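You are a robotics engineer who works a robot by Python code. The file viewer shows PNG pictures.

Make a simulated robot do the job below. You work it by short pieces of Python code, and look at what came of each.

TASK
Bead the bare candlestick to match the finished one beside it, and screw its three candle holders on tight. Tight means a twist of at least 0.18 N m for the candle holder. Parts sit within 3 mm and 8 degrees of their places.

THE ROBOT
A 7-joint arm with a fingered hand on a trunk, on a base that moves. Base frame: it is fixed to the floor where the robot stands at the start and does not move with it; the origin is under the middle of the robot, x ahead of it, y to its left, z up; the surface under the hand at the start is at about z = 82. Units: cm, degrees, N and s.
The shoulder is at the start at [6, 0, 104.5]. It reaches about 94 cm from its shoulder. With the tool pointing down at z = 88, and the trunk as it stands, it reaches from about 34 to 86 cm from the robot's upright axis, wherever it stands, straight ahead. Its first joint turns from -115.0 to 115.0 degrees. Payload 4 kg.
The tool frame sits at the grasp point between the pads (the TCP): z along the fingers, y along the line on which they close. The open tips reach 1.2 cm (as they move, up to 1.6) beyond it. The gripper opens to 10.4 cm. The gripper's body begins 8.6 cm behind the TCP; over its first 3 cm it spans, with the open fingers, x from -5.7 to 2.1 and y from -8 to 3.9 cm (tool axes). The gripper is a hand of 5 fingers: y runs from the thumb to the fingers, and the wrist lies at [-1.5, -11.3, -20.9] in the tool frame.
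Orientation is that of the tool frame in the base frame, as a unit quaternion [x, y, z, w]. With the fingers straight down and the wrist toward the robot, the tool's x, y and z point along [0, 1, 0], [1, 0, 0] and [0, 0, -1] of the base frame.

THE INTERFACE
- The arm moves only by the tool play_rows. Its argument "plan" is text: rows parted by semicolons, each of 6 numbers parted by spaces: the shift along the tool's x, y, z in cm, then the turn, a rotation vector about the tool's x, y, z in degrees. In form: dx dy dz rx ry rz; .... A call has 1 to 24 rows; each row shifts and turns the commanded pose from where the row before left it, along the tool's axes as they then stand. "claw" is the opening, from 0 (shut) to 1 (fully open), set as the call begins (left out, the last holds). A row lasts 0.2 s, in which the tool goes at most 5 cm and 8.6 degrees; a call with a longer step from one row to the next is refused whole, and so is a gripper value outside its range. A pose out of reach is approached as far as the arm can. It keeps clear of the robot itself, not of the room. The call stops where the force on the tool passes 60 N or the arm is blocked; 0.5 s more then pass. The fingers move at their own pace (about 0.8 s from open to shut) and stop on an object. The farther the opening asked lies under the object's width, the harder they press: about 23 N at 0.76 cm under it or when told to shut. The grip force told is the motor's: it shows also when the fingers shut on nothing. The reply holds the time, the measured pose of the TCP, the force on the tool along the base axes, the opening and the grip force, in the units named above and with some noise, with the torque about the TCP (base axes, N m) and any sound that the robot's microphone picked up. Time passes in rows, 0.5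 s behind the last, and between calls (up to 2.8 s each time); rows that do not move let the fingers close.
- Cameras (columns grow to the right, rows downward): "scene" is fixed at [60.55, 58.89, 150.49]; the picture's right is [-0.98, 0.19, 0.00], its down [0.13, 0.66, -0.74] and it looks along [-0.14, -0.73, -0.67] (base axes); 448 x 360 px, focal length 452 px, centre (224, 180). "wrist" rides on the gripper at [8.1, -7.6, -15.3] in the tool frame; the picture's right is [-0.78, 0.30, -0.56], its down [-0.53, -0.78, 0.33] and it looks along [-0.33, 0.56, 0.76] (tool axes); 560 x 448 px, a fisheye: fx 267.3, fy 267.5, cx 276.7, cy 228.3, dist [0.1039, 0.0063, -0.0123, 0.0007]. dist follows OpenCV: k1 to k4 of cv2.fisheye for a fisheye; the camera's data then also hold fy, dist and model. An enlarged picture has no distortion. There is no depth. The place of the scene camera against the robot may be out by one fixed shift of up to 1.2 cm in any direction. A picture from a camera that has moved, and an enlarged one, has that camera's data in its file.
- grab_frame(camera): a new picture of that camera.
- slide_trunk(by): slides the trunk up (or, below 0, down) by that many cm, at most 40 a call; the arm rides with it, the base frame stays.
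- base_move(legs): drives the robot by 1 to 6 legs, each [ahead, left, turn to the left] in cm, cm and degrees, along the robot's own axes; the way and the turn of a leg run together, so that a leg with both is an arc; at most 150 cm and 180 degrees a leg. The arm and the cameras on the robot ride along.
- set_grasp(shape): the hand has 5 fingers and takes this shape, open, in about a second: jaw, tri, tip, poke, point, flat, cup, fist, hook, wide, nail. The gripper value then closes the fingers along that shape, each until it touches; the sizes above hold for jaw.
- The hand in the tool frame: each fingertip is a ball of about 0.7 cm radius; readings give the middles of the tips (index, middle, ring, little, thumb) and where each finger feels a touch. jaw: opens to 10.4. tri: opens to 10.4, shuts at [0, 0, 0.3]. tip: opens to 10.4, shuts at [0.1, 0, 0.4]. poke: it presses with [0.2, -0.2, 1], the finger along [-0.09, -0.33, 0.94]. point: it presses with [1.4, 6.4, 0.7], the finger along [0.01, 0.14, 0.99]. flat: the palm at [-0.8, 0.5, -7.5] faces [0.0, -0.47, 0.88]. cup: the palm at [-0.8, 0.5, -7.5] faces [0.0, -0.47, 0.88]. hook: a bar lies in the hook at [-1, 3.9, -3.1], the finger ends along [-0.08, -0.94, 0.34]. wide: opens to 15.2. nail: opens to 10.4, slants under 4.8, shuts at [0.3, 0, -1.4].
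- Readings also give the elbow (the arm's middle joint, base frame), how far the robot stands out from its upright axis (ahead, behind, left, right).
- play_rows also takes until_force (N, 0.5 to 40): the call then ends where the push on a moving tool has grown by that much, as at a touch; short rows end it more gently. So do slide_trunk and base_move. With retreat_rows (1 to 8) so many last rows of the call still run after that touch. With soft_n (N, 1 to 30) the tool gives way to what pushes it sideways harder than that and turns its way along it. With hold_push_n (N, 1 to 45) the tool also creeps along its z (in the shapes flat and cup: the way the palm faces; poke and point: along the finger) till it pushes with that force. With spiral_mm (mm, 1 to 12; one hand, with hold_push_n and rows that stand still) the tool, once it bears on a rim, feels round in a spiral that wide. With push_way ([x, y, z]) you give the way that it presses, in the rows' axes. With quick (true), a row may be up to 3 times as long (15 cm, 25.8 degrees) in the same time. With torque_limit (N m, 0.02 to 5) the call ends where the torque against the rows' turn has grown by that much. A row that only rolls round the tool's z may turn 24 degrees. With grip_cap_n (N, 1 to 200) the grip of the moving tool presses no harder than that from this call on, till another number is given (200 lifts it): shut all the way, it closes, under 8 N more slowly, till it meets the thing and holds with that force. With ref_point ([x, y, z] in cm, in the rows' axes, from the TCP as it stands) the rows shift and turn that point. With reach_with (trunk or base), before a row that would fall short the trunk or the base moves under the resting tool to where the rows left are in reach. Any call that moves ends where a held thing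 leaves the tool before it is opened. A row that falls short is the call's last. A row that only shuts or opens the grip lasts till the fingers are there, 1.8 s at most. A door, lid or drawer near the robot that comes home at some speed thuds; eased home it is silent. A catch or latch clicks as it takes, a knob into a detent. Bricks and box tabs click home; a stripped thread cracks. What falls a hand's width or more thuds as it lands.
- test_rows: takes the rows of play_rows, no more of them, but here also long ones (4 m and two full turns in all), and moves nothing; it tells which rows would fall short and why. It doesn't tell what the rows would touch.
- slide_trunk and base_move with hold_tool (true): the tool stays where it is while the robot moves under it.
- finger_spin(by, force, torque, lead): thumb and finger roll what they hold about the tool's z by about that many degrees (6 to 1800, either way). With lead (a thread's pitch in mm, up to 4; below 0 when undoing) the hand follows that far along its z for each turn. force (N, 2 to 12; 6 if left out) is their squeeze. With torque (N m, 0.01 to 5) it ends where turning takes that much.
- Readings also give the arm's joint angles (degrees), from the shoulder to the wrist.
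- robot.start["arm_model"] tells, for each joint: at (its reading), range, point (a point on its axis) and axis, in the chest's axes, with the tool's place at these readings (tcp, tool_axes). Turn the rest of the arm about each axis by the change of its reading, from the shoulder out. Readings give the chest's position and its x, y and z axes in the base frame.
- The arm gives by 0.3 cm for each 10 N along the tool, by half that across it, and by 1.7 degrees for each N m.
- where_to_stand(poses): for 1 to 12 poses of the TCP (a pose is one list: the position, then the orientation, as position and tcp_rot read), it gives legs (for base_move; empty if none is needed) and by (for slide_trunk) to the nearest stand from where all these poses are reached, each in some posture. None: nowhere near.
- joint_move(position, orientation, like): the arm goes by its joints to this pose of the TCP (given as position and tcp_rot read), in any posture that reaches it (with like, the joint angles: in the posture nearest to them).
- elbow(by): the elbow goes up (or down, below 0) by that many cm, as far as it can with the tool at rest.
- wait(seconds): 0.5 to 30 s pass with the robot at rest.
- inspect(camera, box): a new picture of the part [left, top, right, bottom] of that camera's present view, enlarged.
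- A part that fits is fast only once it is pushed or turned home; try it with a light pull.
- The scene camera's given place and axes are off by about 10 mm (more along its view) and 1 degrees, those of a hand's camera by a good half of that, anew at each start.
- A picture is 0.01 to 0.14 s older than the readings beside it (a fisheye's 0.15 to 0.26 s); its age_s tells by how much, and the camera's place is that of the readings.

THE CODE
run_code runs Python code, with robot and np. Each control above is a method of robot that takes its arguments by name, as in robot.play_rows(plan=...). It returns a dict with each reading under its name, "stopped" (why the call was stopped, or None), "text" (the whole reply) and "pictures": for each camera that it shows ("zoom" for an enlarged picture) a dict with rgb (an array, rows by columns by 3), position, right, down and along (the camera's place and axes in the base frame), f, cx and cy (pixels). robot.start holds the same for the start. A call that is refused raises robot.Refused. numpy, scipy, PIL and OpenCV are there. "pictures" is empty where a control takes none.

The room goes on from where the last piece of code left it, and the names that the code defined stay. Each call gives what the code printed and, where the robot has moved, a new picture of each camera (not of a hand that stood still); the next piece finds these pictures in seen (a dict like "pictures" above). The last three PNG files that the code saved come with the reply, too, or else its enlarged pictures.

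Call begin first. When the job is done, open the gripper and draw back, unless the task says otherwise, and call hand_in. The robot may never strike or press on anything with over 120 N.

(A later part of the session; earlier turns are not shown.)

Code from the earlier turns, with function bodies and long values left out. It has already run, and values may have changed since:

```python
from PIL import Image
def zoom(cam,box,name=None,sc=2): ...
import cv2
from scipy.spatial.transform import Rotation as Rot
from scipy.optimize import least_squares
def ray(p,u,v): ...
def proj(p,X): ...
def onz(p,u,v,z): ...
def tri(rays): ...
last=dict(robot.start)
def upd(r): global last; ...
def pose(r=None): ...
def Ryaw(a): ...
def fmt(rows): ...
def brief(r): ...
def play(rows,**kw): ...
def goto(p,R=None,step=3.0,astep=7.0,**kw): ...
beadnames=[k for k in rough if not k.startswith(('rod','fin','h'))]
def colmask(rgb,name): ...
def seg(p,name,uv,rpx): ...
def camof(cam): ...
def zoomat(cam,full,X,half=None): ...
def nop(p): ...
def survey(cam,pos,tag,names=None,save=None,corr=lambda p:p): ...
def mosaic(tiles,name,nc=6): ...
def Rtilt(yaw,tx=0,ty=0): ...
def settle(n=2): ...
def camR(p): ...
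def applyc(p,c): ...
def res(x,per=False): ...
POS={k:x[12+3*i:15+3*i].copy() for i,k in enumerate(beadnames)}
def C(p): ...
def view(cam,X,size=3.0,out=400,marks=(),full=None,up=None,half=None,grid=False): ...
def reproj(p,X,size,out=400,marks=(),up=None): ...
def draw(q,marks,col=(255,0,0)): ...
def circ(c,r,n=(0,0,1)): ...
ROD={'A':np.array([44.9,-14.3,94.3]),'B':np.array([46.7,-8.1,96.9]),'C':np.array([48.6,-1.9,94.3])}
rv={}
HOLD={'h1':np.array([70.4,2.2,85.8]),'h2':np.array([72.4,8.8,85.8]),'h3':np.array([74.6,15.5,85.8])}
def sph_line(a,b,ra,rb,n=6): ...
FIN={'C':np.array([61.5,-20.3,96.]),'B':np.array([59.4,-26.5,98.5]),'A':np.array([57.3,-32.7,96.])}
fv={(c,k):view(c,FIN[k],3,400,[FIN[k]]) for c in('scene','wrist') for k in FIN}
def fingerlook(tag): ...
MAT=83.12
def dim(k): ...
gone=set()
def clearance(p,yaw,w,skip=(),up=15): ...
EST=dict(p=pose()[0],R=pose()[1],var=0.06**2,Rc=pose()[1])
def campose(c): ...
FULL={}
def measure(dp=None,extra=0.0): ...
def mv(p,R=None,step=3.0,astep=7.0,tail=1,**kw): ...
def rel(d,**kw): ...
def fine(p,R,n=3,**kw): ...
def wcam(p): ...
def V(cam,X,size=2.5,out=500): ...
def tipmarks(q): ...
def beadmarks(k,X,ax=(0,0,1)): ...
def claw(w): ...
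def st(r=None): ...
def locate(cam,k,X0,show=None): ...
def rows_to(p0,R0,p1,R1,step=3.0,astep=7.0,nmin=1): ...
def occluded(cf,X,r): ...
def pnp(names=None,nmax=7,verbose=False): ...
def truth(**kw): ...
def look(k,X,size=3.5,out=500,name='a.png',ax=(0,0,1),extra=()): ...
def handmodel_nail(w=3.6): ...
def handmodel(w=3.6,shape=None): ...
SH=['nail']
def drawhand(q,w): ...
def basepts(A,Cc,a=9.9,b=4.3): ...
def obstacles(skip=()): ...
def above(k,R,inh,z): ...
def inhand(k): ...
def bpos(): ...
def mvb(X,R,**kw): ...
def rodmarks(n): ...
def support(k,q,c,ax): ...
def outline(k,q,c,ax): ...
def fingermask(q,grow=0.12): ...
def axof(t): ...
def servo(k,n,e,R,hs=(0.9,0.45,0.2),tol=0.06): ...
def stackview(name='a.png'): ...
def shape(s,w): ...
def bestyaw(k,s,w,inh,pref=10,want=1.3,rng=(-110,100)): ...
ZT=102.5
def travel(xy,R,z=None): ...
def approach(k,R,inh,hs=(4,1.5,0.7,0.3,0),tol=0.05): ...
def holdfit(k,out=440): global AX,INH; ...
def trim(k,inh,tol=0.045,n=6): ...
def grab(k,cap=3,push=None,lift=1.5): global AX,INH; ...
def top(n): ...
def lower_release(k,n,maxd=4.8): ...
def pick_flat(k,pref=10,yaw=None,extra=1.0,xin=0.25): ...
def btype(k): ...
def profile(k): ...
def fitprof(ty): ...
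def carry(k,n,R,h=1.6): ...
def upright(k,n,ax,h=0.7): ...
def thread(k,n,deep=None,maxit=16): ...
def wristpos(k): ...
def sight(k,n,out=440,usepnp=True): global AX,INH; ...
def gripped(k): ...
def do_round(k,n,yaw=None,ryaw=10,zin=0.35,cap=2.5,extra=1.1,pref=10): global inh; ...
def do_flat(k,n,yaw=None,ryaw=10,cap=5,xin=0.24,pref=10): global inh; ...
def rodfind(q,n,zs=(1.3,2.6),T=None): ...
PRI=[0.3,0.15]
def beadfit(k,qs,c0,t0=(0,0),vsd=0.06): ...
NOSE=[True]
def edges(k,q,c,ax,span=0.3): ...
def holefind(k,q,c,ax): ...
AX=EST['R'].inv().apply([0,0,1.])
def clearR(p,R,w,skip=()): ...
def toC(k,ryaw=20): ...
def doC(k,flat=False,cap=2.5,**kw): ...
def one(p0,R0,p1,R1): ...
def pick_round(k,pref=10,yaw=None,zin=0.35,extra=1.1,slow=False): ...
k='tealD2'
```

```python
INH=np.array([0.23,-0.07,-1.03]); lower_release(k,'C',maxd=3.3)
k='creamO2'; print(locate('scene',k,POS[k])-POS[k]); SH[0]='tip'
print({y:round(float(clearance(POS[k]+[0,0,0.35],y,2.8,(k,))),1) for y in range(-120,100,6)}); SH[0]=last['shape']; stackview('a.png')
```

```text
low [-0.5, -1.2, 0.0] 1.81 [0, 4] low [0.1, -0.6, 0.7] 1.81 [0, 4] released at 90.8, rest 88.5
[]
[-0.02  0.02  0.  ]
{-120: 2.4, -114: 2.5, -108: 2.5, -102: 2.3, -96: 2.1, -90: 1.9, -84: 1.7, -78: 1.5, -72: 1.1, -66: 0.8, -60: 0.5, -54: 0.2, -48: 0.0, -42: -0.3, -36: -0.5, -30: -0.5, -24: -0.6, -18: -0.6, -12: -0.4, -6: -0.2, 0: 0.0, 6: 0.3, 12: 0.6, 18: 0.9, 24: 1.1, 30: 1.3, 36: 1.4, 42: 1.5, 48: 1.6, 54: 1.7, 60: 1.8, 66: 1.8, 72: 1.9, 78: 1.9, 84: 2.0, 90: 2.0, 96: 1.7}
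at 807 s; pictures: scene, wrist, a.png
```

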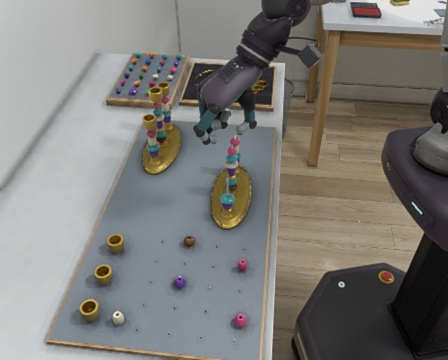

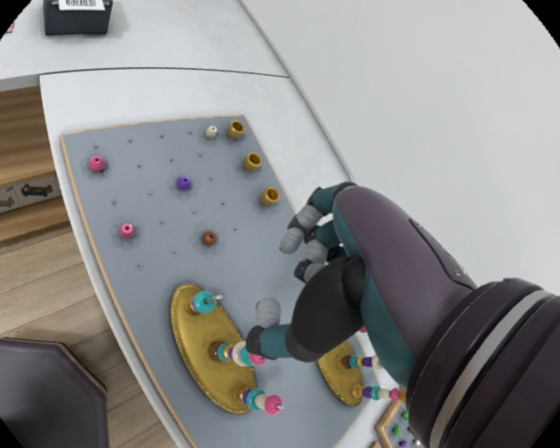

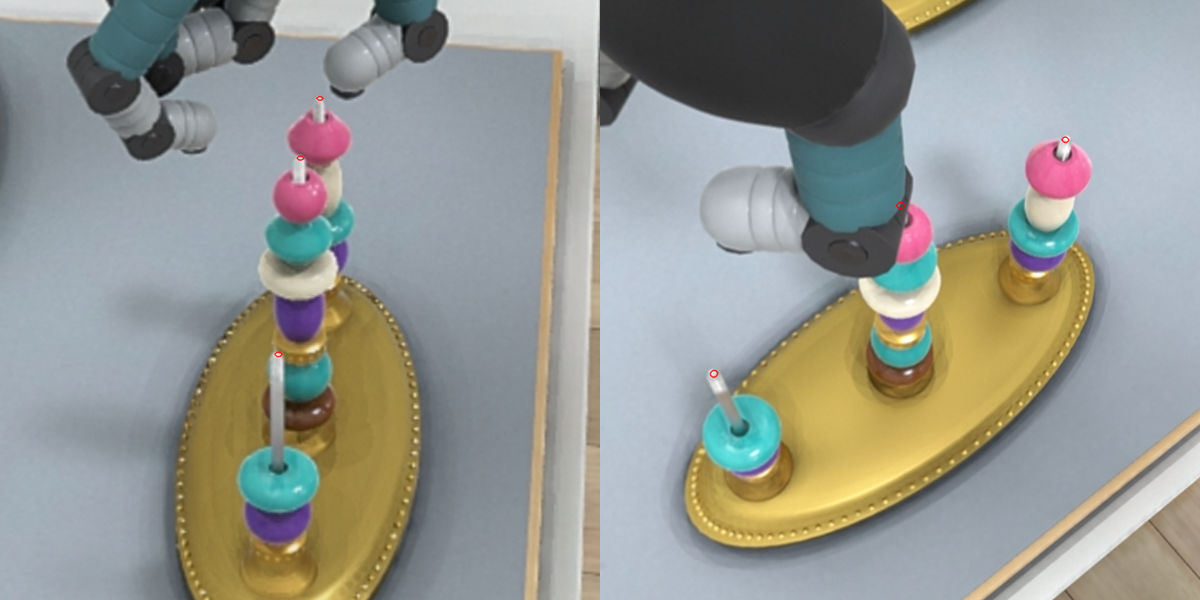

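```python
ok=doC(k,cap=3,yaw=45)
```

```text
4 [0.12 0.19 4.08] | 1.8 [-0.01 -0.09  1.74] | 0.7 [-0.05  0.05  0.69] | 0.25 [ 0.02 -0.09  0.17] | [-0.04 -0.08  0.11] | [-0.06 -0.    0.05] | [ 0.03  0.02 -0.15] | [ 0.03 -0.01 -0.02] | 
shut 824.1 1.12 3.3 [-0.3, 0.2, -0.2]
inh [ 0.04 -0.01  0.45] tilt [0.2 0.8] w 1.12 ff 3.3 tips [0.13, 1.23, 0.4] [-0.04, -1.44, 0.34] touch [[0.1, 0.82, 0.41], [0.03, -0.82, 0.43]]
inh [ 0.03 -0.01  0.37] tilt [1.1 1.7] w 1.16 ff 3.3 tips [0.13, 1.23, 0.4] [-0.04, -1.44, 0.34] touch [[0.11, 0.74, 0.36], [-0.01, -0.77, 0.42]]
True
inh [ 0.   -0.    0.56] tilt [2.7 0.7] w 1.16 ff 2.8 tips [0.13, 1.23, 0.4] [-0.04, -1.44, 0.34] touch [[0.1, 0.82, 0.41], [0.02, -0.75, 0.33]]
inh [ 0.   -0.    0.56] tilt [2.6 0.8] w 1.16 ff 2.8 tips [0.13, 1.23, 0.4] [-0.04, -1.44, 0.34] touch [[0.1, 0.82, 0.41], [0.02, -0.75, 0.33]]
e [ 0.08 -0.06  1.53] tilt [1.8 2. ] inh [ 0.06 -0.05  0.38] rod w -0.03 s -0.03 w 1.16
  t 835.9 F [0.2, 0.4, 0.8] e [-0.09 -0.15  0.49] tilt [3.2 1.3] inh [ 0.02 -0.01  0.41] rod w -0.04 s -0.03 w 1.16
  t 836.7 F [-0.7, -0.1, 0.3] e [-0.12 -0.1   0.11] tilt [3.8 1.5] inh [ 0.01 -0.01  0.45] rod w -0.04 s 0.00 w 1.16
  t 837.5 F [-0.5, 0.1, 0.3] e [-0.03 -0.05  0.01] tilt [3.9 1.3] inh [-0.01  0.01  0.46] rod w -0.05 s 0.00 w 1.16
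  t 838.3 F [-0.2, 1.3, -0.4] e [ 0.02  0.04 -0.2 ] tilt [2.6 1.6] inh [0.01 0.   0.47] rod w -0.05 s 0.00 w 1.16
  t 839.1 F [-1.2, 0.5, -0.2] e [ 0.04  0.03 -0.32] tilt [2.8 2.2] inh [-0.01  0.03  0.47] rod w -0.05 s 0.00 w 1.16
  t 840.1 F [-0.7, 0.1, -0.1] e [ 0.04 -0.01 -0.77] tilt [2.5 2.2] inh [-0.01  0.01  0.48] rod w -0.05 s 0.00 w 1.17
  t 841.6 F [0.4, 0.6, 1.1] e [ 0.01 -0.05 -1.39] tilt [2.3 1.7] inh [-0.01 -0.02  0.47] rod w -0.04 s 0.00 w 1.17
True
at 842 s; pictures: scene, wrist, b.png
```

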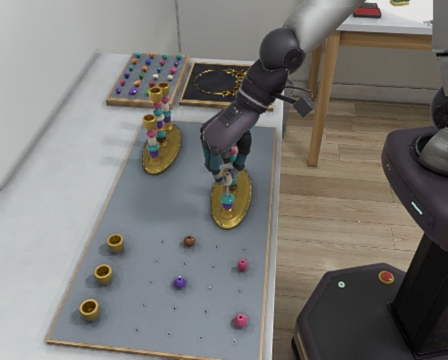

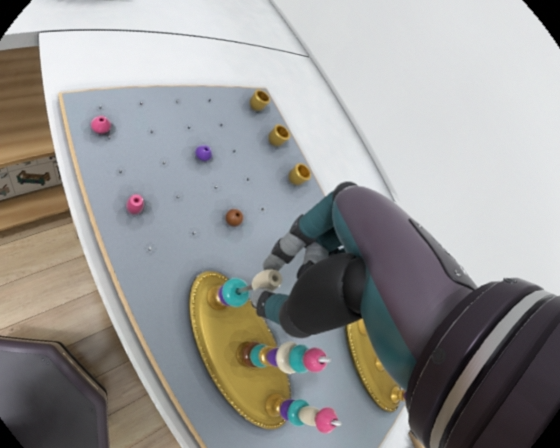

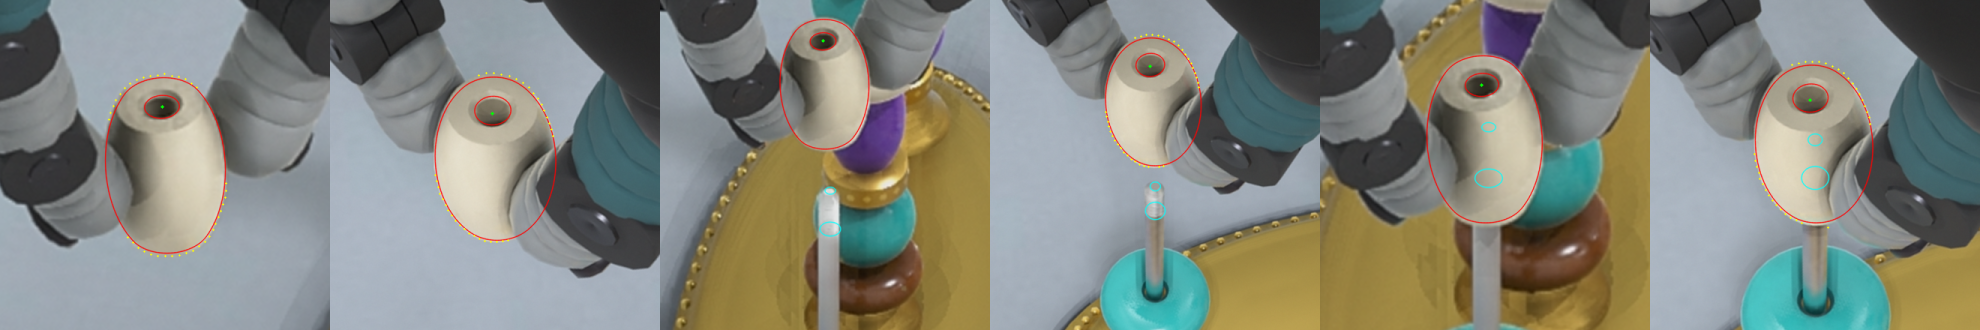

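```python
lower_release(k,'C',maxd=2.7)
ROD['C']=ROD['C']+[0.03,0.02,0]
k='pinkB2'; print(locate('scene',k,POS[k])-POS[k]); ok=doC(k,cap=2.5,yaw=3,extra=1.0)
```

```text
low [-1.7, -1.3, -0.1] 1.09 [0, 4] low [-1.6, -0.9, 0.6] 1.09 [0, 4] released at 91.4, rest 90.2
[]
[0.01 0.01 0.  ]
4 [ 0.06 -0.04  4.01] | 1.8 [0.09 0.05 1.77] | 0.7 [-0.04  0.07  0.74] | 0.25 [ 0.06 -0.04  0.34] | [-0.03 -0.02  0.06] | 
shut 863.3 1.9 2.1 [-0.1, -0.4, 0.2]
inh [ 0.03 -0.05  0.25] tilt [-0.8  2.5] w 1.9 ff 2.1 tips [0.11, 1.54, 0.33] [0.09, -1.7, 0.27] touch [[-0.02, 1.1, 0.4], [0.06, -1.11, 0.32]]
inh [-0.    0.01  0.28] tilt [-0.6  1.2] w 1.9 ff 2.5 tips [0.11, 1.54, 0.33] [0.09, -1.7, 0.27] touch [[-0.01, 1.12, 0.38], [0.07, -1.16, 0.25]]
True
inh [-0.01  0.    0.32] tilt [0.7 0.1] w 1.9 ff 1.7 tips [0.11, 1.54, 0.33] [0.09, -1.7, 0.27] touch [[-0.09, 1.15, 0.42], [0.11, -1.15, 0.24]]
inh [-0.02  0.    0.32] tilt [0.6 0.2] w 1.9 ff 1.7 tips [0.11, 1.54, 0.33] [0.09, -1.7, 0.27] touch [[-0.09, 1.15, 0.42], [0.11, -1.15, 0.24]]
e [-0.11 -0.08  1.34] tilt [1.6 0.8] inh [ 0.02 -0.03  0.25] rod w -0.02 s -0.00 w 1.9
  t 874.6 F [0.3, 0.5, 0.3] e [-0.21  0.02  0.59] tilt [2.3 0.9] inh [ 0.02 -0.04  0.24] rod w -0.02 s -0.01 w 1.9
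  t 875.6 F [-0.5, -1.1, -0.2] e [-0.04  0.07  0.23] tilt [2.1 0.8] inh [ 0.03 -0.05  0.22] rod w 0.00 s 0.00 w 1.9
  t 876.5 F [-0.1, -1.0, 0.5] e [0.05 0.15 0.03] tilt [2.7 0.9] inh [ 0.04 -0.05  0.2 ] rod w 0.00 s 0.00 w 1.9
  t 877.2 F [-0.4, 0.0, -0.8] e [ 0.01  0.05 -0.04] tilt [3.3 0.6] inh [ 0.02 -0.05  0.17] rod w 0.00 s 0.00 w 1.9
  t 878.0 F [-0.8, 0.3, -0.4] e [-0.02  0.06 -0.2 ] tilt [ 5.1 -6.1] inh [ 0.08 -0.08  0.16] rod w 0.00 s 0.00 w 1.91
  t 878.8 F [-0.3, 1.1, 0.8] e [-0.07  0.02 -0.51] tilt [ 5.2 -8.8] inh [ 0.1  -0.05  0.18] rod w -0.04 s 0.00 w 1.91
  t 880.1 F [-0.9, 0.7, 1.4] e [-0.08  0.12 -1.08] tilt [ 4.6 -6.5] inh [ 0.15 -0.12  0.18] rod w 0.00 s 0.00 w 1.96
  t 881.5 F [-1.1, 2.0, 0.4] e [-0.06 -0.02 -1.63] tilt [3.  1.4] inh [ 0.3  -0.11  0.16] rod w 0.00 s 0.00 w 1.96
True
at 881 s; pictures: scene, wrist, b.png
```

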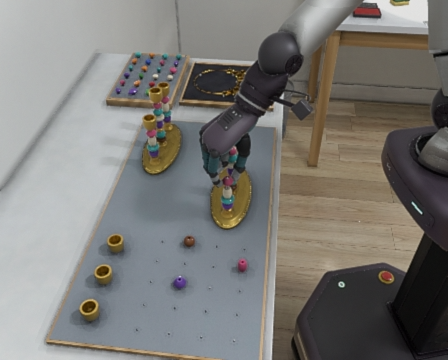

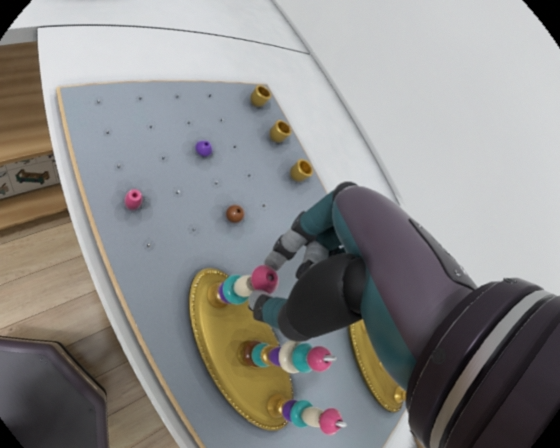

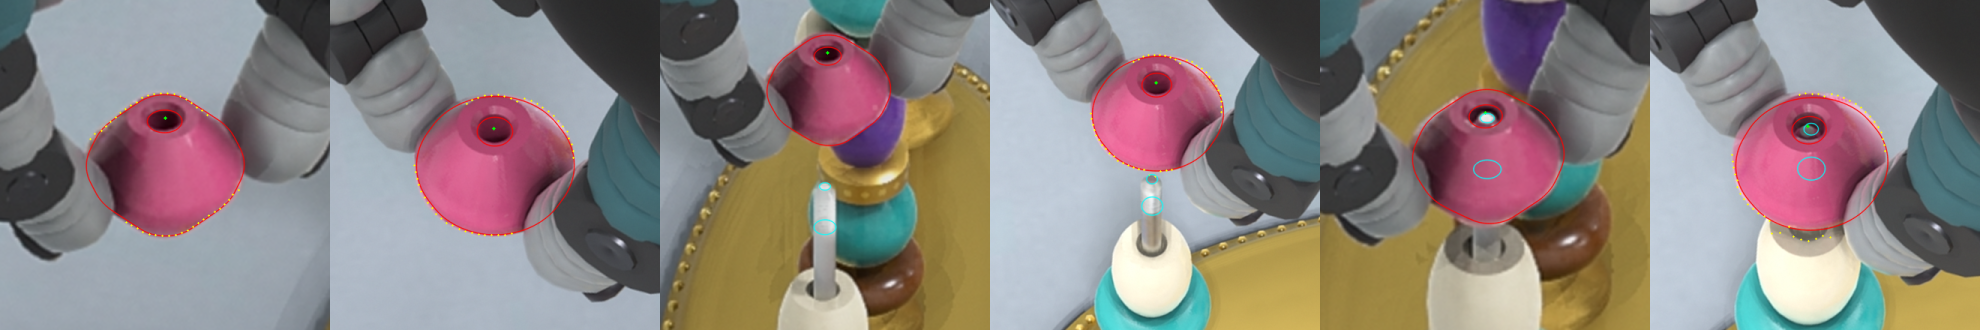

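```python
lower_release(k,'C',maxd=2.7)
mv([50,2,103],Ryaw(-20)); r=mv([62,3,94],Ryaw(-5)); truth(verbose=True); st()
q1=V('wrist',ROD['B']-[0,0,6],10,700); q2=V('wrist',np.array([*FIN['B'][:2],91]),10,700); mosaic([q1['rgb'],q2['rgb']],'a.png')
```

```text
low [-0.1, 1.9, 0.9] 1.96 [0, 4] released at 92.5, rest 92.2
[]
['brownS', 'purpB'] res [0.01 0.01] sd [0.03 0.03 0.07 0.15 0.15 0.13]
est [61.89  3.04 93.99] rot [-0.16  0.32 -5.21] F [0.3, -0.2, 0.3] T [0.02, 0.0, -0.03] w 3.14 ff 0.1 tips [-0.01, 2.32, 0.39] [-0.09, -2.42, 0.28] stop None
Traceback (most recent call last):
  File "code79", line 4, in <module>
    q1=V('wrist',ROD['B']-[0,0,6],10,700); q2=V('wrist',np.array([*FIN['B'][:2],91]),10,700); mosaic([q1['rgb'],q2['rgb']],'a.png')
  File "code18", line 36, in V
    return reproj(f(zoomat(cam,cf,X,half)),X,size,out)
                  ~^^^^^^^^^^^^^^^^^^^^^^^
  File "code18", line 28, in wcam
    q=dict(p); q['position']=EST['p']+EST['R'].apply(OFF); q['right'],q['down'],q['along']=(EST['R']*RCT).as_matrix().T
TypeError: 'NoneType' object is not iterable
at 892 s; pictures: scene, wrist, 3416_zoom.png, 3417_zoom.png
```

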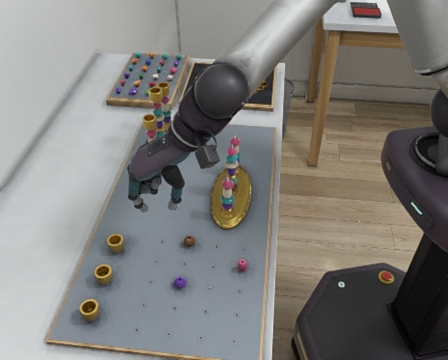

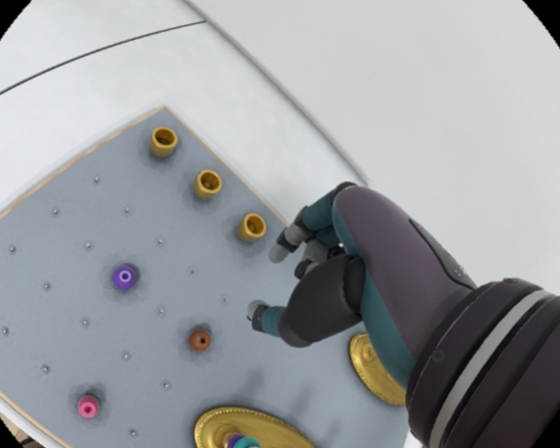

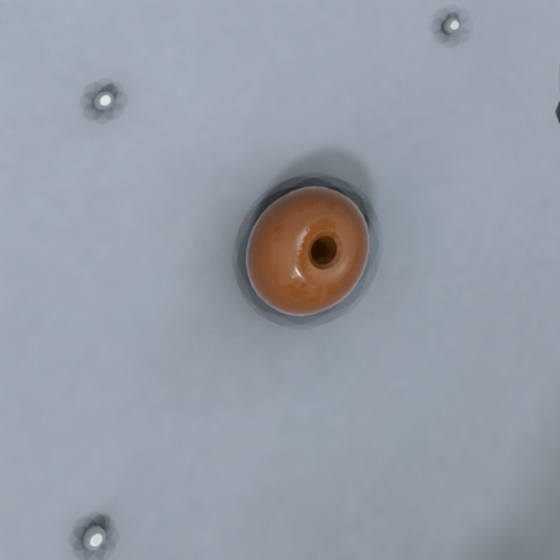

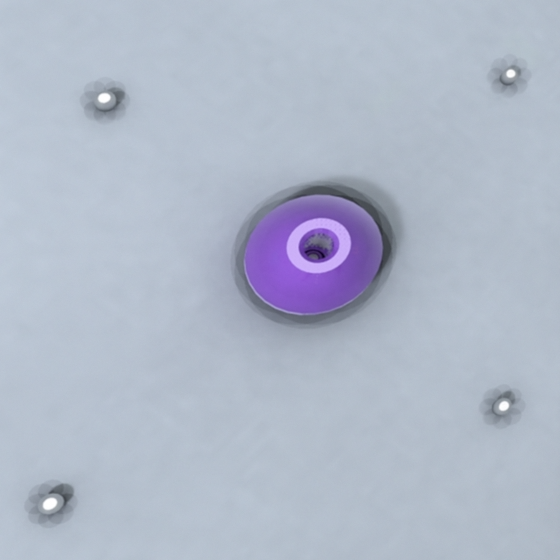

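```python
tl=[]
for n in 'ABC':
    q0=rv['scene',0,n]; X0=q0['position']+q0['along']*np.linalg.norm(ROD[n]-q0['position'])
    q=V('scene',ROD[n]-[0,0,0.5],1.5,300); tl.append(draw(q,[circ(ROD[n],0.1),circ(ROD[n]-[0,0,0.5],0.2),circ([*ROD[n][:2],top(n)],0.33)])); print(n,ROD[n],rodfind(q,n,(0.25,0.7))[0],rodfind(q0,n,(0.25,0.7))[0],top(n))
HP=np.array([(0.55,0),(1.38,1.12),(1.38,2.84),(1.44,2.88),(1.44,2.98),(1.40,3.02)])
def hmarks(top,ax=(0,0,1)):
    ax=np.array(ax,float); b=top-ax*3.02; return [circ(top,1.1,ax)]+[circ(b+ax*z,r,ax) for r,z in HP[[0,1,4]]]
for n in 'CB':
    q=fv['wrist',n]; q2=dict(q); tl.append(cv2.resize(draw(q,hmarks(FIN[n])),(300,300)))
tl.append(cv2.resize(draw(fv['scene','C'],hmarks(FIN['C'])),(300,300)))
mosaic(tl,'a.png',3)
mosaic([draw(V(c,HOLD[h]-[0,0,1.2],2.5,330),hmarks(HOLD[h])) for c in('scene','wrist') for h in HOLD],'b.png',3)
BASE0=V('scene',[*ROD['B'][:2],84.5],11,800); Image.fromarray(BASE0['rgb']).save('c.png')
```

```text
A [ 44.85 -14.32  94.13] -0.009999999999999454 0.025000000000000574 93.08999999999999
B [46.82 -8.03 96.63] -0.02499999999999947 0.025000000000000574 95.75999999999999
C [48.83 -1.73 94.11] -0.009999999999999454 0.0500000000000006 93.08999999999999
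at 892 s; pictures: a.png, b.png, c.png
```

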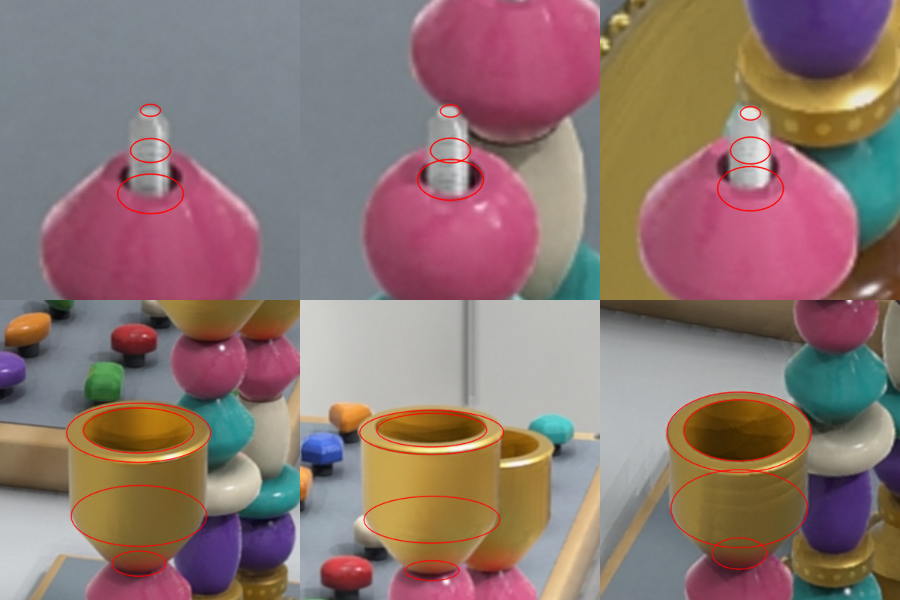

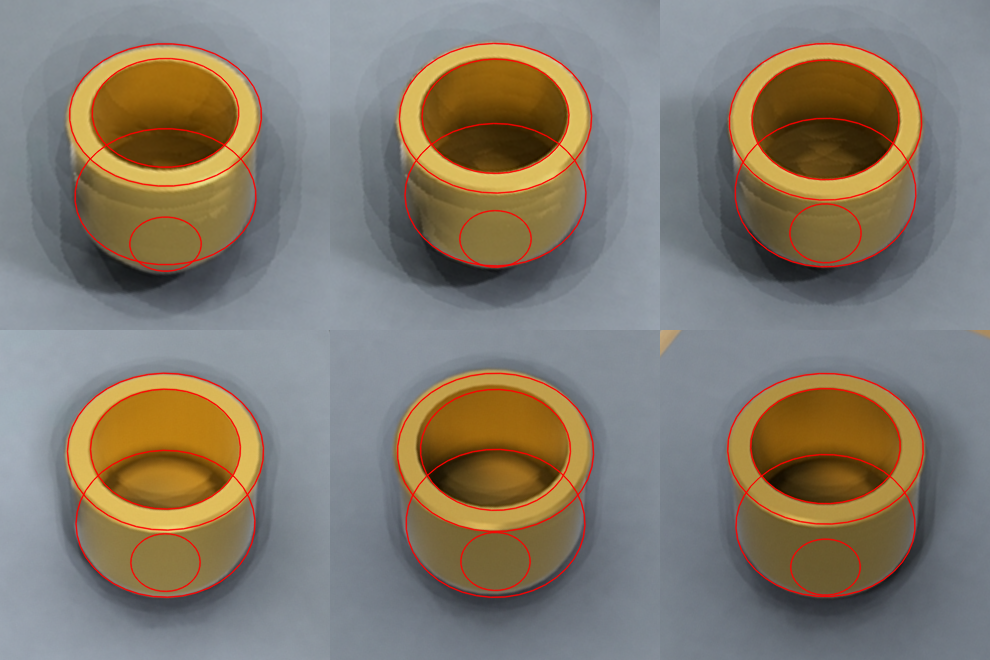

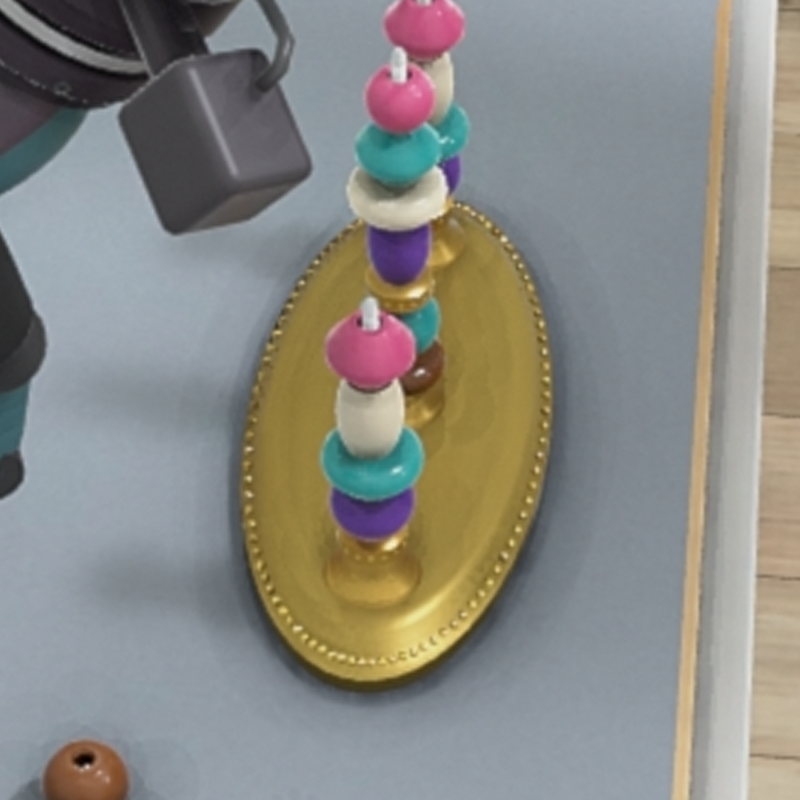

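```python
ROD['A'][0]+=0.01; ROD['B'][0]+=0.02; ROD['C'][0]+=0.01
HH=3.02; _dim=dim; _prof=profile; _bt=btype
def ish(k): return k in HOLD
def dim(k): return (2.8,HH) if ish(k) else _dim(k)
def btype(k): return 'H' if ish(k) else _bt(k)
def profile(k): return (HP[:,0],HP[:,1]-HH/2) if ish(k) else _prof(k)
def rimpts(q,c,ax,span=0.2):
    P=circ(c+ax*HH/2,1.1,ax)[:-1]; T=c+ax*HH/2; g=np.log(cv2.GaussianBlur(q['rgb'].astype(np.float32)[...,1],(0,0),1.2)+10); fm=fingermask(q,0.05); s=np.arange(-span,span+.001,0.01); out=[]
    sat=colmask(q['rgb'],'h1').astype(np.float32)
    for p in P:
        n=(p-T)/1.1; u0=proj(q,p); du=proj(q,p+n*0.01)-u0; uv=(u0+s[:,None]/0.01*du).astype(np.float32)
        v=cv2.remap(g,uv[None,:,0],uv[None,:,1],cv2.INTER_LINEAR)[0]; d=np.gradient(v); i=np.argmax(d); e=uv[i]
        if not(0<=e[0]<g.shape[1] and 0<=e[1]<g.shape[0]) or i<2 or i>len(s)-3 or v[min(i+5,len(s)-1)]-v[max(i-5,0)]<0.12 or fm[int(e[1]),int(e[0])] or sat[int(e[1]),int(e[0])]<0.1: continue
        out.append(e)
    return np.array(out)
_bf=beadfit
def beadfit(k,qs,c0,t0=(0,0),vsd=0.06):
    if not ish(k): return _bf(k,qs,c0,t0,vsd)
    x=np.r_[c0,t0,np.zeros(len(qs)),0]
    def cc(x,q): return x[:3]+([0,0,x[-1]] if q['position'][2]<140 else 0)
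    for it in range(3):
        E=[edges(k,q,cc(x,q),axof(x[3:5]),0.25 if it==0 else 0.12) for q in qs]; Rm=[rimpts(q,cc(x,q),axof(x[3:5]),0.24 if it==0 else 0.12) for q in qs]
        dirs=lambda q,Ee: np.array([ray(q,*e)[1] for e in Ee]) if len(Ee) else np.zeros((0,3))
        D=[dirs(q,Ee) for q,Ee in zip(qs,E)]; DR=[dirs(q,Ee) for q,Ee in zip(qs,Rm)]
        def f(x):
            out=[]; ax=axof(x[3:5])
            for j,q in enumerate(qs):
                c=cc(x,q); o=q['position']
                if len(D[j]):
                    # exact perspective: distance of each edge ray from the solid
                    r,z=profile(k); zz=np.linspace(z[0],z[-1],30); zz=np.unique(np.r_[zz,z]); rr=np.interp(zz,z,r)
                    t=((c+zz[:,None]*ax-o)@ax)[None,:]/(D[j]@ax)[:,None]; Pp=o+D[j][:,None]*t[...,None]-(c+zz[:,None]*ax)[None]
                    out+=list(((np.linalg.norm(Pp,axis=2)-rr).min(1)-x[5+j])/0.06)
                if len(DR[j]):
                    T=c+ax*HH/2; Pp=o+DR[j]*(((T-o)@ax)/(DR[j]@ax))[:,None]-T; out+=list((np.linalg.norm(Pp,axis=1)-1.1)/0.04)
            return np.r_[out,(x[:3]-c0)/PRI[0],(x[3:5]-t0)/PRI[1],x[5:-1]/0.02,x[-1]/vsd]
        x=least_squares(f,x,loss='soft_l1').x
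    c,ax=x[:3],axof(x[3:5]); ims=[]
    for j,q in enumerate(qs):
        im=draw(q,hmarks(cc(x,q)+ax*HH/2,ax))
        for e in E[j]: cv2.circle(im,(int(e[0]),int(e[1])),1,(0,0,255),-1)
        for e in Rm[j]: cv2.circle(im,(int(e[0]),int(e[1])),1,(0,255,0),-1)
        ims.append(im)
    return c,ax,ims
NOSE[0]=False; PRI[:]=[0.3,0.01]; truth()
for h in HOLD:
    q=V('scene',HOLD[h]-[0,0,1.3],2.6,440); c,ax,ims=beadfit(h,[q],HOLD[h]*[1,1,0]+[0,0,MAT+HH/2]); T=c+ax*HH/2; u=proj(q,T); T2=onz(q,*u,MAT+HH); print(h,c,T2,HOLD[h]); HOLD[h]=T2; POS[h]=T2-[0,0,HH/2]
PRI[:]=[0.3,0.15]; SH[0]='tip'
for h in HOLD: print(h,{y:round(float(clearance(POS[h]+[0,0,0.9],y,3.9,(h,))),1) for y in range(-40,60,10)})
k='h1'; inh=pick_round(k,yaw=0,zin=0.35+HH/2-0.95,extra=1.1)
qs=[V(c,POS[k],3.5,440) for c in('scene','wrist')]; mosaic([draw(q,tipmarks(q)+hmarks(HOLD[k])) for q in qs],'a.png')
```

```text
h1 [70.49  2.33 84.61] [70.49  2.35 86.14] [70.45  2.36 86.21]
h2 [72.59  9.01 84.61] [72.59  9.02 86.14] [72.57  8.98 86.07]
h3 [74.7  15.65 84.58] [74.69 15.69 86.14] [74.69 15.71 86.14]
h1 {-40: 4.1, -30: 4.6, -20: 4.7, -10: 4.8, 0: 4.4, 10: 3.9, 20: 3.3, 30: 2.7, 40: 2.2, 50: 1.8}
h2 {-40: 3.0, -30: 3.4, -20: 3.6, -10: 3.7, 0: 3.9, 10: 3.8, 20: 3.3, 30: 2.7, 40: 2.2, 50: 1.8}
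h3 {-40: 3.0, -30: 3.4, -20: 3.6, -10: 3.7, 0: 3.9, 10: 3.8, 20: 3.3, 30: 2.7, 40: 2.2, 50: 1.8}
4 [0.03 0.05 4.14] | 1.8 [0.01 0.   1.84] | 0.7 [-0.03 -0.02  0.69] | 0.25 [-0.   -0.    0.25] | [-0.   -0.01  0.09] | [ 0.01 -0.01  0.02] |
at 905 s; pictures: scene, wrist, a.png
```

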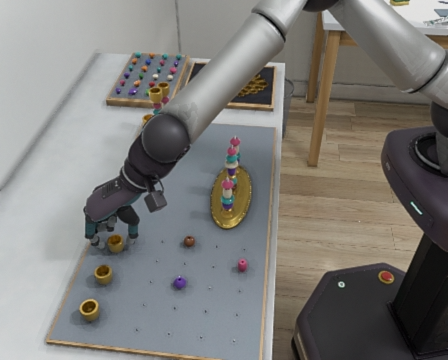

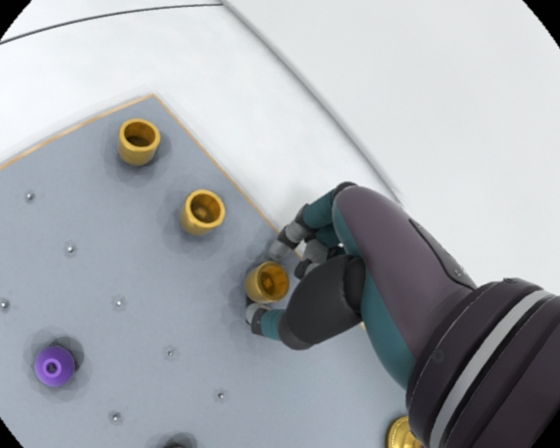

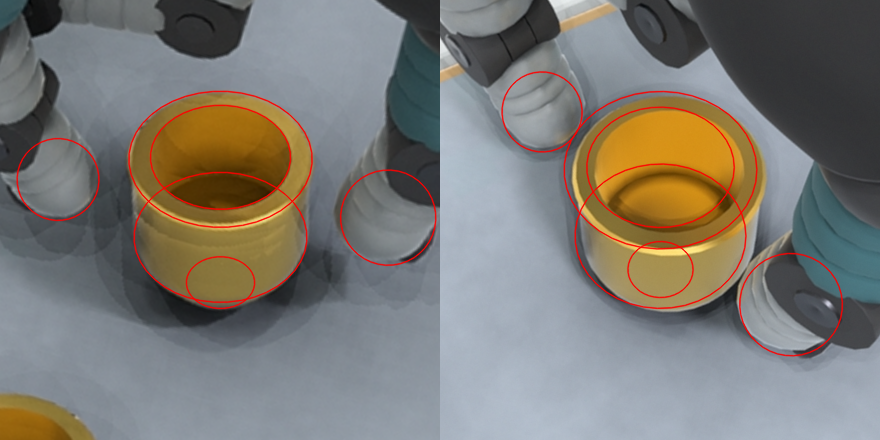

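```python
DONE={}
def pnp(names=None,nmax=7,verbose=False):
    cf=wcam(FULL['wrist']); c=[]
    LM={k:POS[k] for k in beadnames if k not in gone}; LM.update({h:HOLD[h] for h in HOLD if h not in gone}); 
    for k,X in LM.items():
        d=X-cf['position']; L=np.linalg.norm(d); uv=proj(cf,X)
        if d@cf['along']/L<np.cos(np.radians(54)) or not(25<uv[0]<535 and 25<uv[1]<423): continue
        if occluded(cf,X,dim(k)[0]/2 if not ish(k) else 0.2): continue
        c.append((np.linalg.norm(X-EST['p']),k))
    ms=[]; old=list(PRI)
    for _,k in sorted(c)[:nmax]:
        if ish(k):
            q=V('wrist',LM[k]-[0,0,1],2.7,400); PRI[:]=[0.2,0.005]; cc,ax,_=beadfit(k,[q],LM[k]-[0,0,HH/2],vsd=0.001); PRI[:]=old
            d=cc+ax*HH/2-q['position']; d/=np.linalg.norm(d); o=q['position']
        else:
            q=V('wrist',POS[k],2.0,300); s=seg(q,k,np.array([150,150.]),300/4*dim(k)[0]/2)
            if s is None or s['sol']<0.96: continue
            o,d=ray(q,*s['c'])
        ms.append((k,EST['R'].inv().apply(o-EST['p']),EST['R'].inv().apply(d)))
    def f(x):
        p=EST['p']+x[:3]; R=Rot.from_rotvec(x[3:],degrees=True)*EST['R']; out=[]
        for k,o,d in ms:
            v=R.inv().apply(LM[k]-p)-o; out+=list((v-(v@d)*d)/0.02)
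        return np.array(out+list(x[:3]/0.12)+list(x[3:]/0.15))
    s=least_squares(f,np.zeros(6),loss='soft_l1'); sd=np.sqrt(np.diag(np.linalg.inv(s.jac.T@s.jac)))
    if verbose: print([m[0] for m in ms],'res',np.linalg.norm(f(s.x)[:-6].reshape(-1,3),axis=1)*0.02,'sd',sd)
    return EST['p']+s.x[:3],Rot.from_rotvec(s.x[3:],degrees=True)*EST['R']
truth(verbose=True); print(inhand(k)-inh); trim(k,inh,tol=0.045,n=8)
qs=[V(c,POS[k],3.5,440) for c in('scene','wrist')]; mosaic([draw(q,tipmarks(q)+hmarks(HOLD[k])) for q in qs],'a.png')
```

```text
['h1', 'h2', 'h3', 'purpB'] res [0.   0.   0.   0.01] sd [0.02 0.01 0.03 0.13 0.14 0.07]
[-0.06 -0.12  0.08]
[-0.02 -0.03  0.  ] |
at 906 s; pictures: scene, wrist, a.png
```

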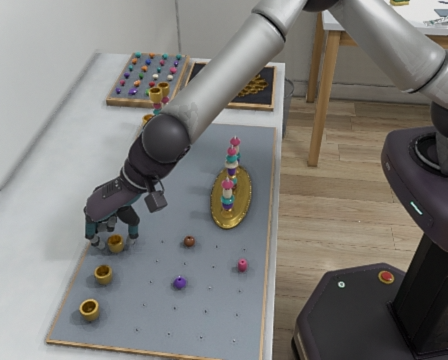

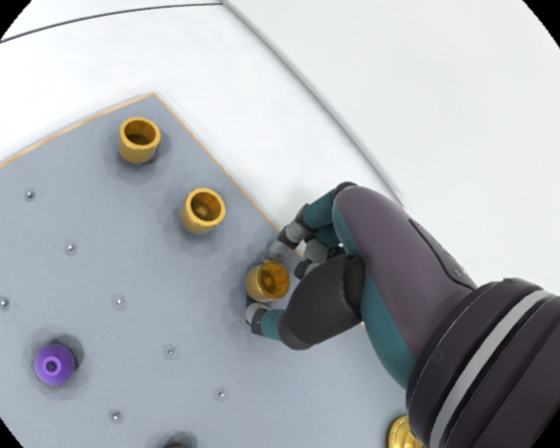

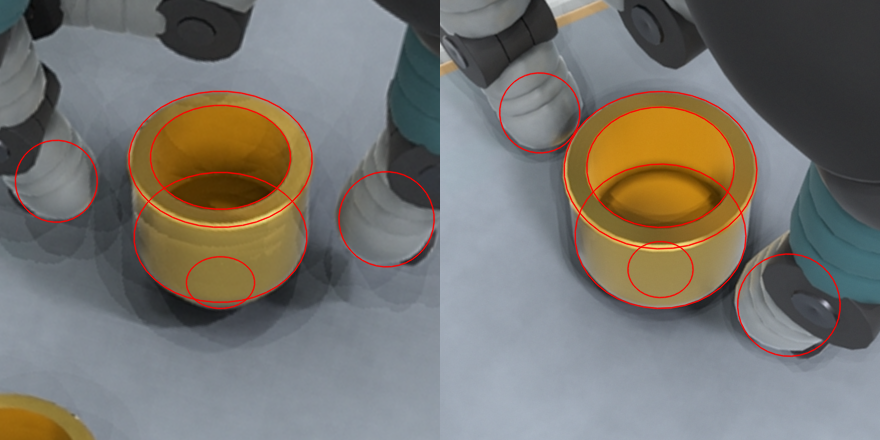

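```python
def rimpts(q,c,ax,span=0.2):
    P=circ(c+ax*HH/2,1.1,ax)[:-1]; T=c+ax*HH/2; g=np.log(cv2.GaussianBlur(q['rgb'].astype(np.float32),(0,0),1.2)+15); fm=fingermask(q,0.05); span=min(span,0.18); s=np.arange(-span,span+.001,0.01); out=[]
    sat=colmask(q['rgb'],'h1').astype(np.float32)
    for p in P:
        n=(p-T)/1.1; u0=proj(q,p); du=proj(q,p+n*0.01)-u0; uv=(u0+s[:,None]/0.01*du).astype(np.float32)
        v=cv2.remap(g,uv[None,:,0],uv[None,:,1],cv2.INTER_LINEAR)[0]; d=np.linalg.norm(np.gradient(v,axis=0),axis=1); i=np.argmax(d); e=uv[i]
        if not(0<=e[0]<g.shape[1] and 0<=e[1]<g.shape[0]) or i<2 or i>len(s)-3 or np.linalg.norm(v[min(i+5,len(s)-1)]-v[max(i-5,0)])<0.15 or fm[int(e[1]),int(e[0])] or sat[int(e[1]),int(e[0])]<0.1: continue
        out.append(e)
    return np.array(out)
def holdfit(k,out=440):
    global INH,AX
    X=bpos(); qs=[V(c,X,2.8 if ish(k) else 2.3,out) for c in('scene','wrist')]; a0=EST['R'].apply(AX)
    c,ax,ims=beadfit(k,qs,X,a0[:2]/a0[2],vsd=0.04); INH=EST['R'].inv().apply(c-EST['p']); AX=EST['R'].inv().apply(ax)
    print('inh',INH,'tilt',np.degrees(ax[:2]).round(1),'w',last['width'],'ff',last['finger_force'],'tips',last['fingertips'][0],last['fingertips'][4],'touch',[t for t in (last.get('touch') or []) if t]); return ims
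r0=upd(robot.wait(seconds=1.5)); print(r0['force'],r0.get('mean force'))
ims=grab(k,cap=6,lift=0.8); mosaic(ims,'a.png',4); print(gripped(k))
r0=upd(robot.wait(seconds=1.5)); print(r0['force'],r0.get('mean force'))
if gripped(k):
    ok=carry(k,'A',Ryaw(10),h=1.2); print(ok); e,ax,ims=sight(k,'A',out=560); mosaic(ims,'b.png')
```

```text
[-0.8, -0.1, 0.4] [0.0, 0.02, -0.15]
shut 908.9 2.38 5.9 [-0.1, 0.5, 0.0]
inh [-0.03 -0.09  0.89] tilt [-0.3  0.4] w 2.38 ff 5.9 tips [0.04, 1.78, 0.4] [-0.06, -1.93, 0.33] touch [[0.08, 1.27, 0.44], [0.03, -1.48, 0.28]]
inh [-0.05 -0.08  0.83] tilt [-0.2  0.4] w 2.37 ff 6.3 tips [0.04, 1.78, 0.4] [-0.09, -2.01, 0.27] touch [[0.07, 1.31, 0.37], [-0.05, -1.52, 0.26]]
True
[-0.4, 0.0, -0.9] [0.08, 0.12, -0.94]
True
e [ 0.19 -0.14  1.3 ] tilt [-0.2  0.6] inh [-0.07 -0.04  0.91] rod w -0.03 s 0.00 w 2.37
at 919 s; pictures: scene, wrist, a.png, b.png
```

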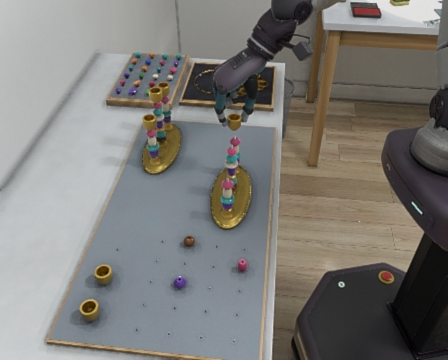

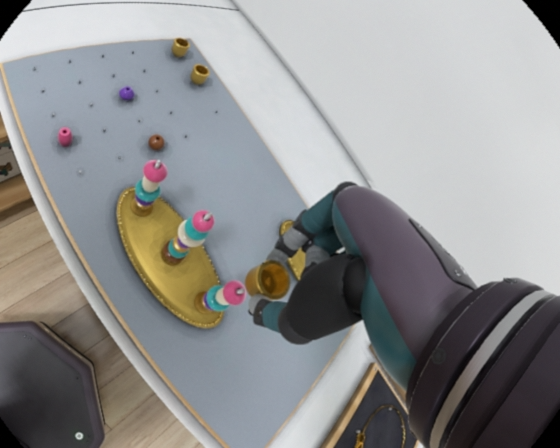

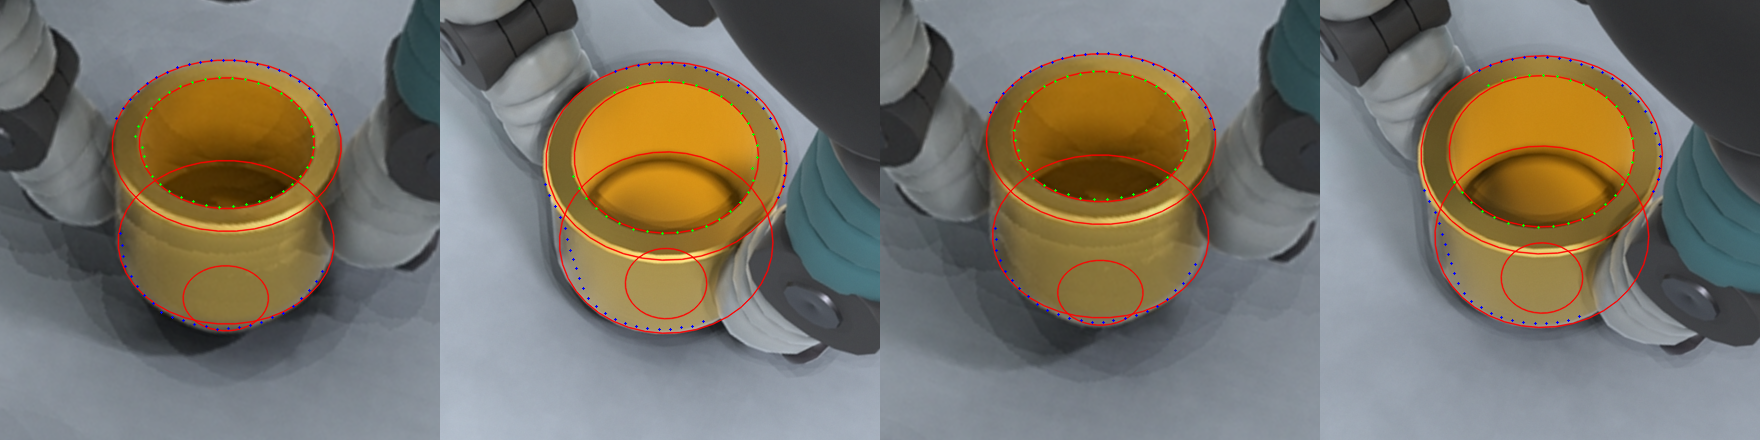

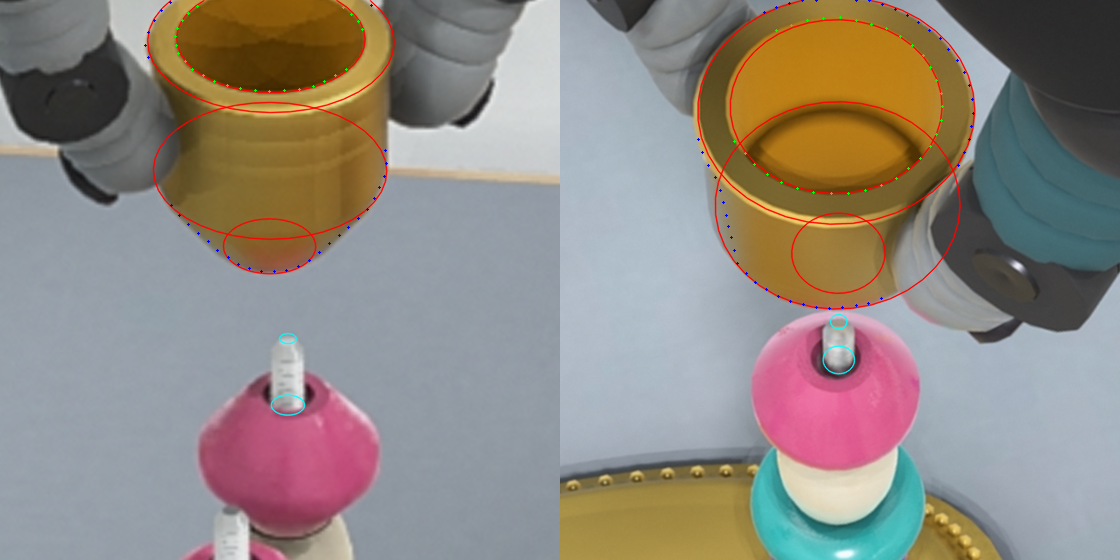

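```python
LASTO=[-0.03]
def hsight(k,n,out=480):
    global INH,AX
    truth(nmax=6); X=bpos(); hh=X[2]-ROD[n][2]; M=X-[0,0,0.7]; size=3.0
    qw=V('wrist',M,size,out); a=ROD[n]-qw['position']; rt=np.cross(a,[0,0,1.]); rt/=np.linalg.norm(rt)
    if hh>2.45: LASTO[0]=rodfind(qw,n,(0.3,0.7))[0]
    o=LASTO[0]; qw['position']=qw['position']-o*rt; EST['p']=EST['p']-o*rt
    qsn=V('scene',M,size,out)
    a0=EST['R'].apply(AX); c,ax,ims=beadfit(k,[qsn,qw],bpos(),a0[:2]/a0[2])
    INH=EST['R'].inv().apply(c-EST['p']); AX=EST['R'].inv().apply(ax); e=c-ax*HH/2-ROD[n]
    for im,q in zip(ims,(qsn,qw)):
        q2=dict(q);q2['rgb']=im; im[:]=draw(q2,[circ(ROD[n],0.1),circ(ROD[n]-[0,0,0.8],0.2)],(0,255,255))
    print('e',e,'tilt',np.degrees(ax[:2]).round(1),'inh',INH,'rod w %.2f'%o,'w',last['width']); return e,ax,ims
def hseat(k,n,maxit=14):
    e,ax,ims=hsight(k,n)
    for i in range(maxit):
        off=np.hypot(*e[:2])
        if e[2]>0.7: dz=0.45-e[2]
        elif e[2]>0.25: dz=0.1-e[2]
        else: dz=-0.15 if off<0.07 else 0
        r=rel([-0.8*e[0],-0.8*e[1],dz],step=0.3 if e[2]>0.25 else 0.12,until_force=2.2,tail=0); 
        if e[2]<0.25: r2=settle(2); F=r2.get('mean force')
        else: F=r['force']
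        print('  t',r['clock'],'F',F,end=' '); e,ax,ims=hsight(k,n)
        if e[2]<0.05 and (r['stopped'] or F[2]>0.6): break
    return e,ax,ims
e,ax,ims=hseat(k,'A'); mosaic(ims,'a.png'); print(last['text'])
```

```text
e [ 0.2  -0.12  1.28] tilt [-0.4  0.1] inh [-0.07 -0.03  0.94] rod w -0.03 w 2.37
  t 919.9 F [0.8, -0.3, -1.0] e [ 0.01 -0.03  0.47] tilt [-0.2  0.1] inh [-0.05 -0.06  0.92] rod w -0.03 w 2.37
  t 921.0 F [0.2, 0.9, -0.2] e [-0.02  0.05  0.09] tilt [-0.4  0.1] inh [-0.09 -0.03  0.92] rod w -0.03 w 2.37
  t 921.7 F [-0.07, -0.01, -0.16] e [ 0.06  0.02 -0.13] tilt [-0.4  0. ] inh [-0.07 -0.03  0.94] rod w -0.03 w 2.37
  t 922.8 F [0.5, 0.08, -0.36] e [ 0.01  0.01 -0.18] tilt [-0.3  0.1] inh [-0.06 -0.05  0.88] rod w -0.03 w 2.37
  t 924.2 F [-0.04, 0.11, -0.62] e [-0.03 -0.01 -0.35] tilt [-0.4  0. ] inh [-0.08 -0.03  0.92] rod w -0.03 w 2.37
  t 925.8 F [0.12, 0.1, -0.79] e [ 0.03 -0.05 -0.51] tilt [-0.4 -0.2] inh [-0.06 -0.04  0.89] rod w -0.03 w 2.37
  t 927.1 F [-1.06, -0.25, -0.76] e [ 0.05 -0.04 -0.63] tilt [-0.2  1.6] inh [-0.09 -0.06  0.88] rod w -0.03 w 2.38
  t 928.2 F [-0.8, -1.66, 0.58] e [ 0.01 -0.02 -0.72] tilt [-0.3 -0.3] inh [-0.12 -0.07  0.86] rod w -0.03 w 2.37
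  t 929.4 F [0.15, -2.76, 2.97] e [ 0.01 -0.01 -0.72] tilt [-0.3 -0.3] inh [-0.14 -0.05  0.8 ] rod w -0.03 w 2.37
clock: 929.9
position: [44.95, -14.16, 95.78]
tcp_rot: [0.643, 0.766, 0.0, 0.002]
force: [0.1, -2.9, 3.4]
mean force: [0.15, -2.76, 2.97]
wrist_torque: [-0.04, -0.02, 0.02]
width: 2.37
finger_force: 6.2
shape: tip
fingertips: [[0.04, 1.78, 0.4], [-0.92, -0.21, -5.72], [-2.55, -0.37, -6.59], [-3.76, -0.66, -7.14], [-0.1, -1.99, 0.34]]
touch: [[-0.02, 1.3, 0.33], -, -, -, [-0.06, -1.4, 0.3]]
joint angles: [99.3, 43.9, 88.2, 120.2, -51.3, 30.4, 3.5]
elbow: [2.23, -23.83, 130.08]
joints allow a turn about the tool's z of: [240.0, -180.0]
trunk travel left (down, up): [-62.8, 36.2]
robot x, y, heading: [0.2, -0.01, 0.0]
stands out: [49.3, 27.6, 27.6, 31.7]
chest position: [0.07, 0.04, 104.84]
chest axes: [[1.0, 0.0, -0.0004], [0.0, 1.0, 0.0007], [0.0004, -0.0007, 1.0]]
at 930 s; pictures: scene, wrist, a.png
```

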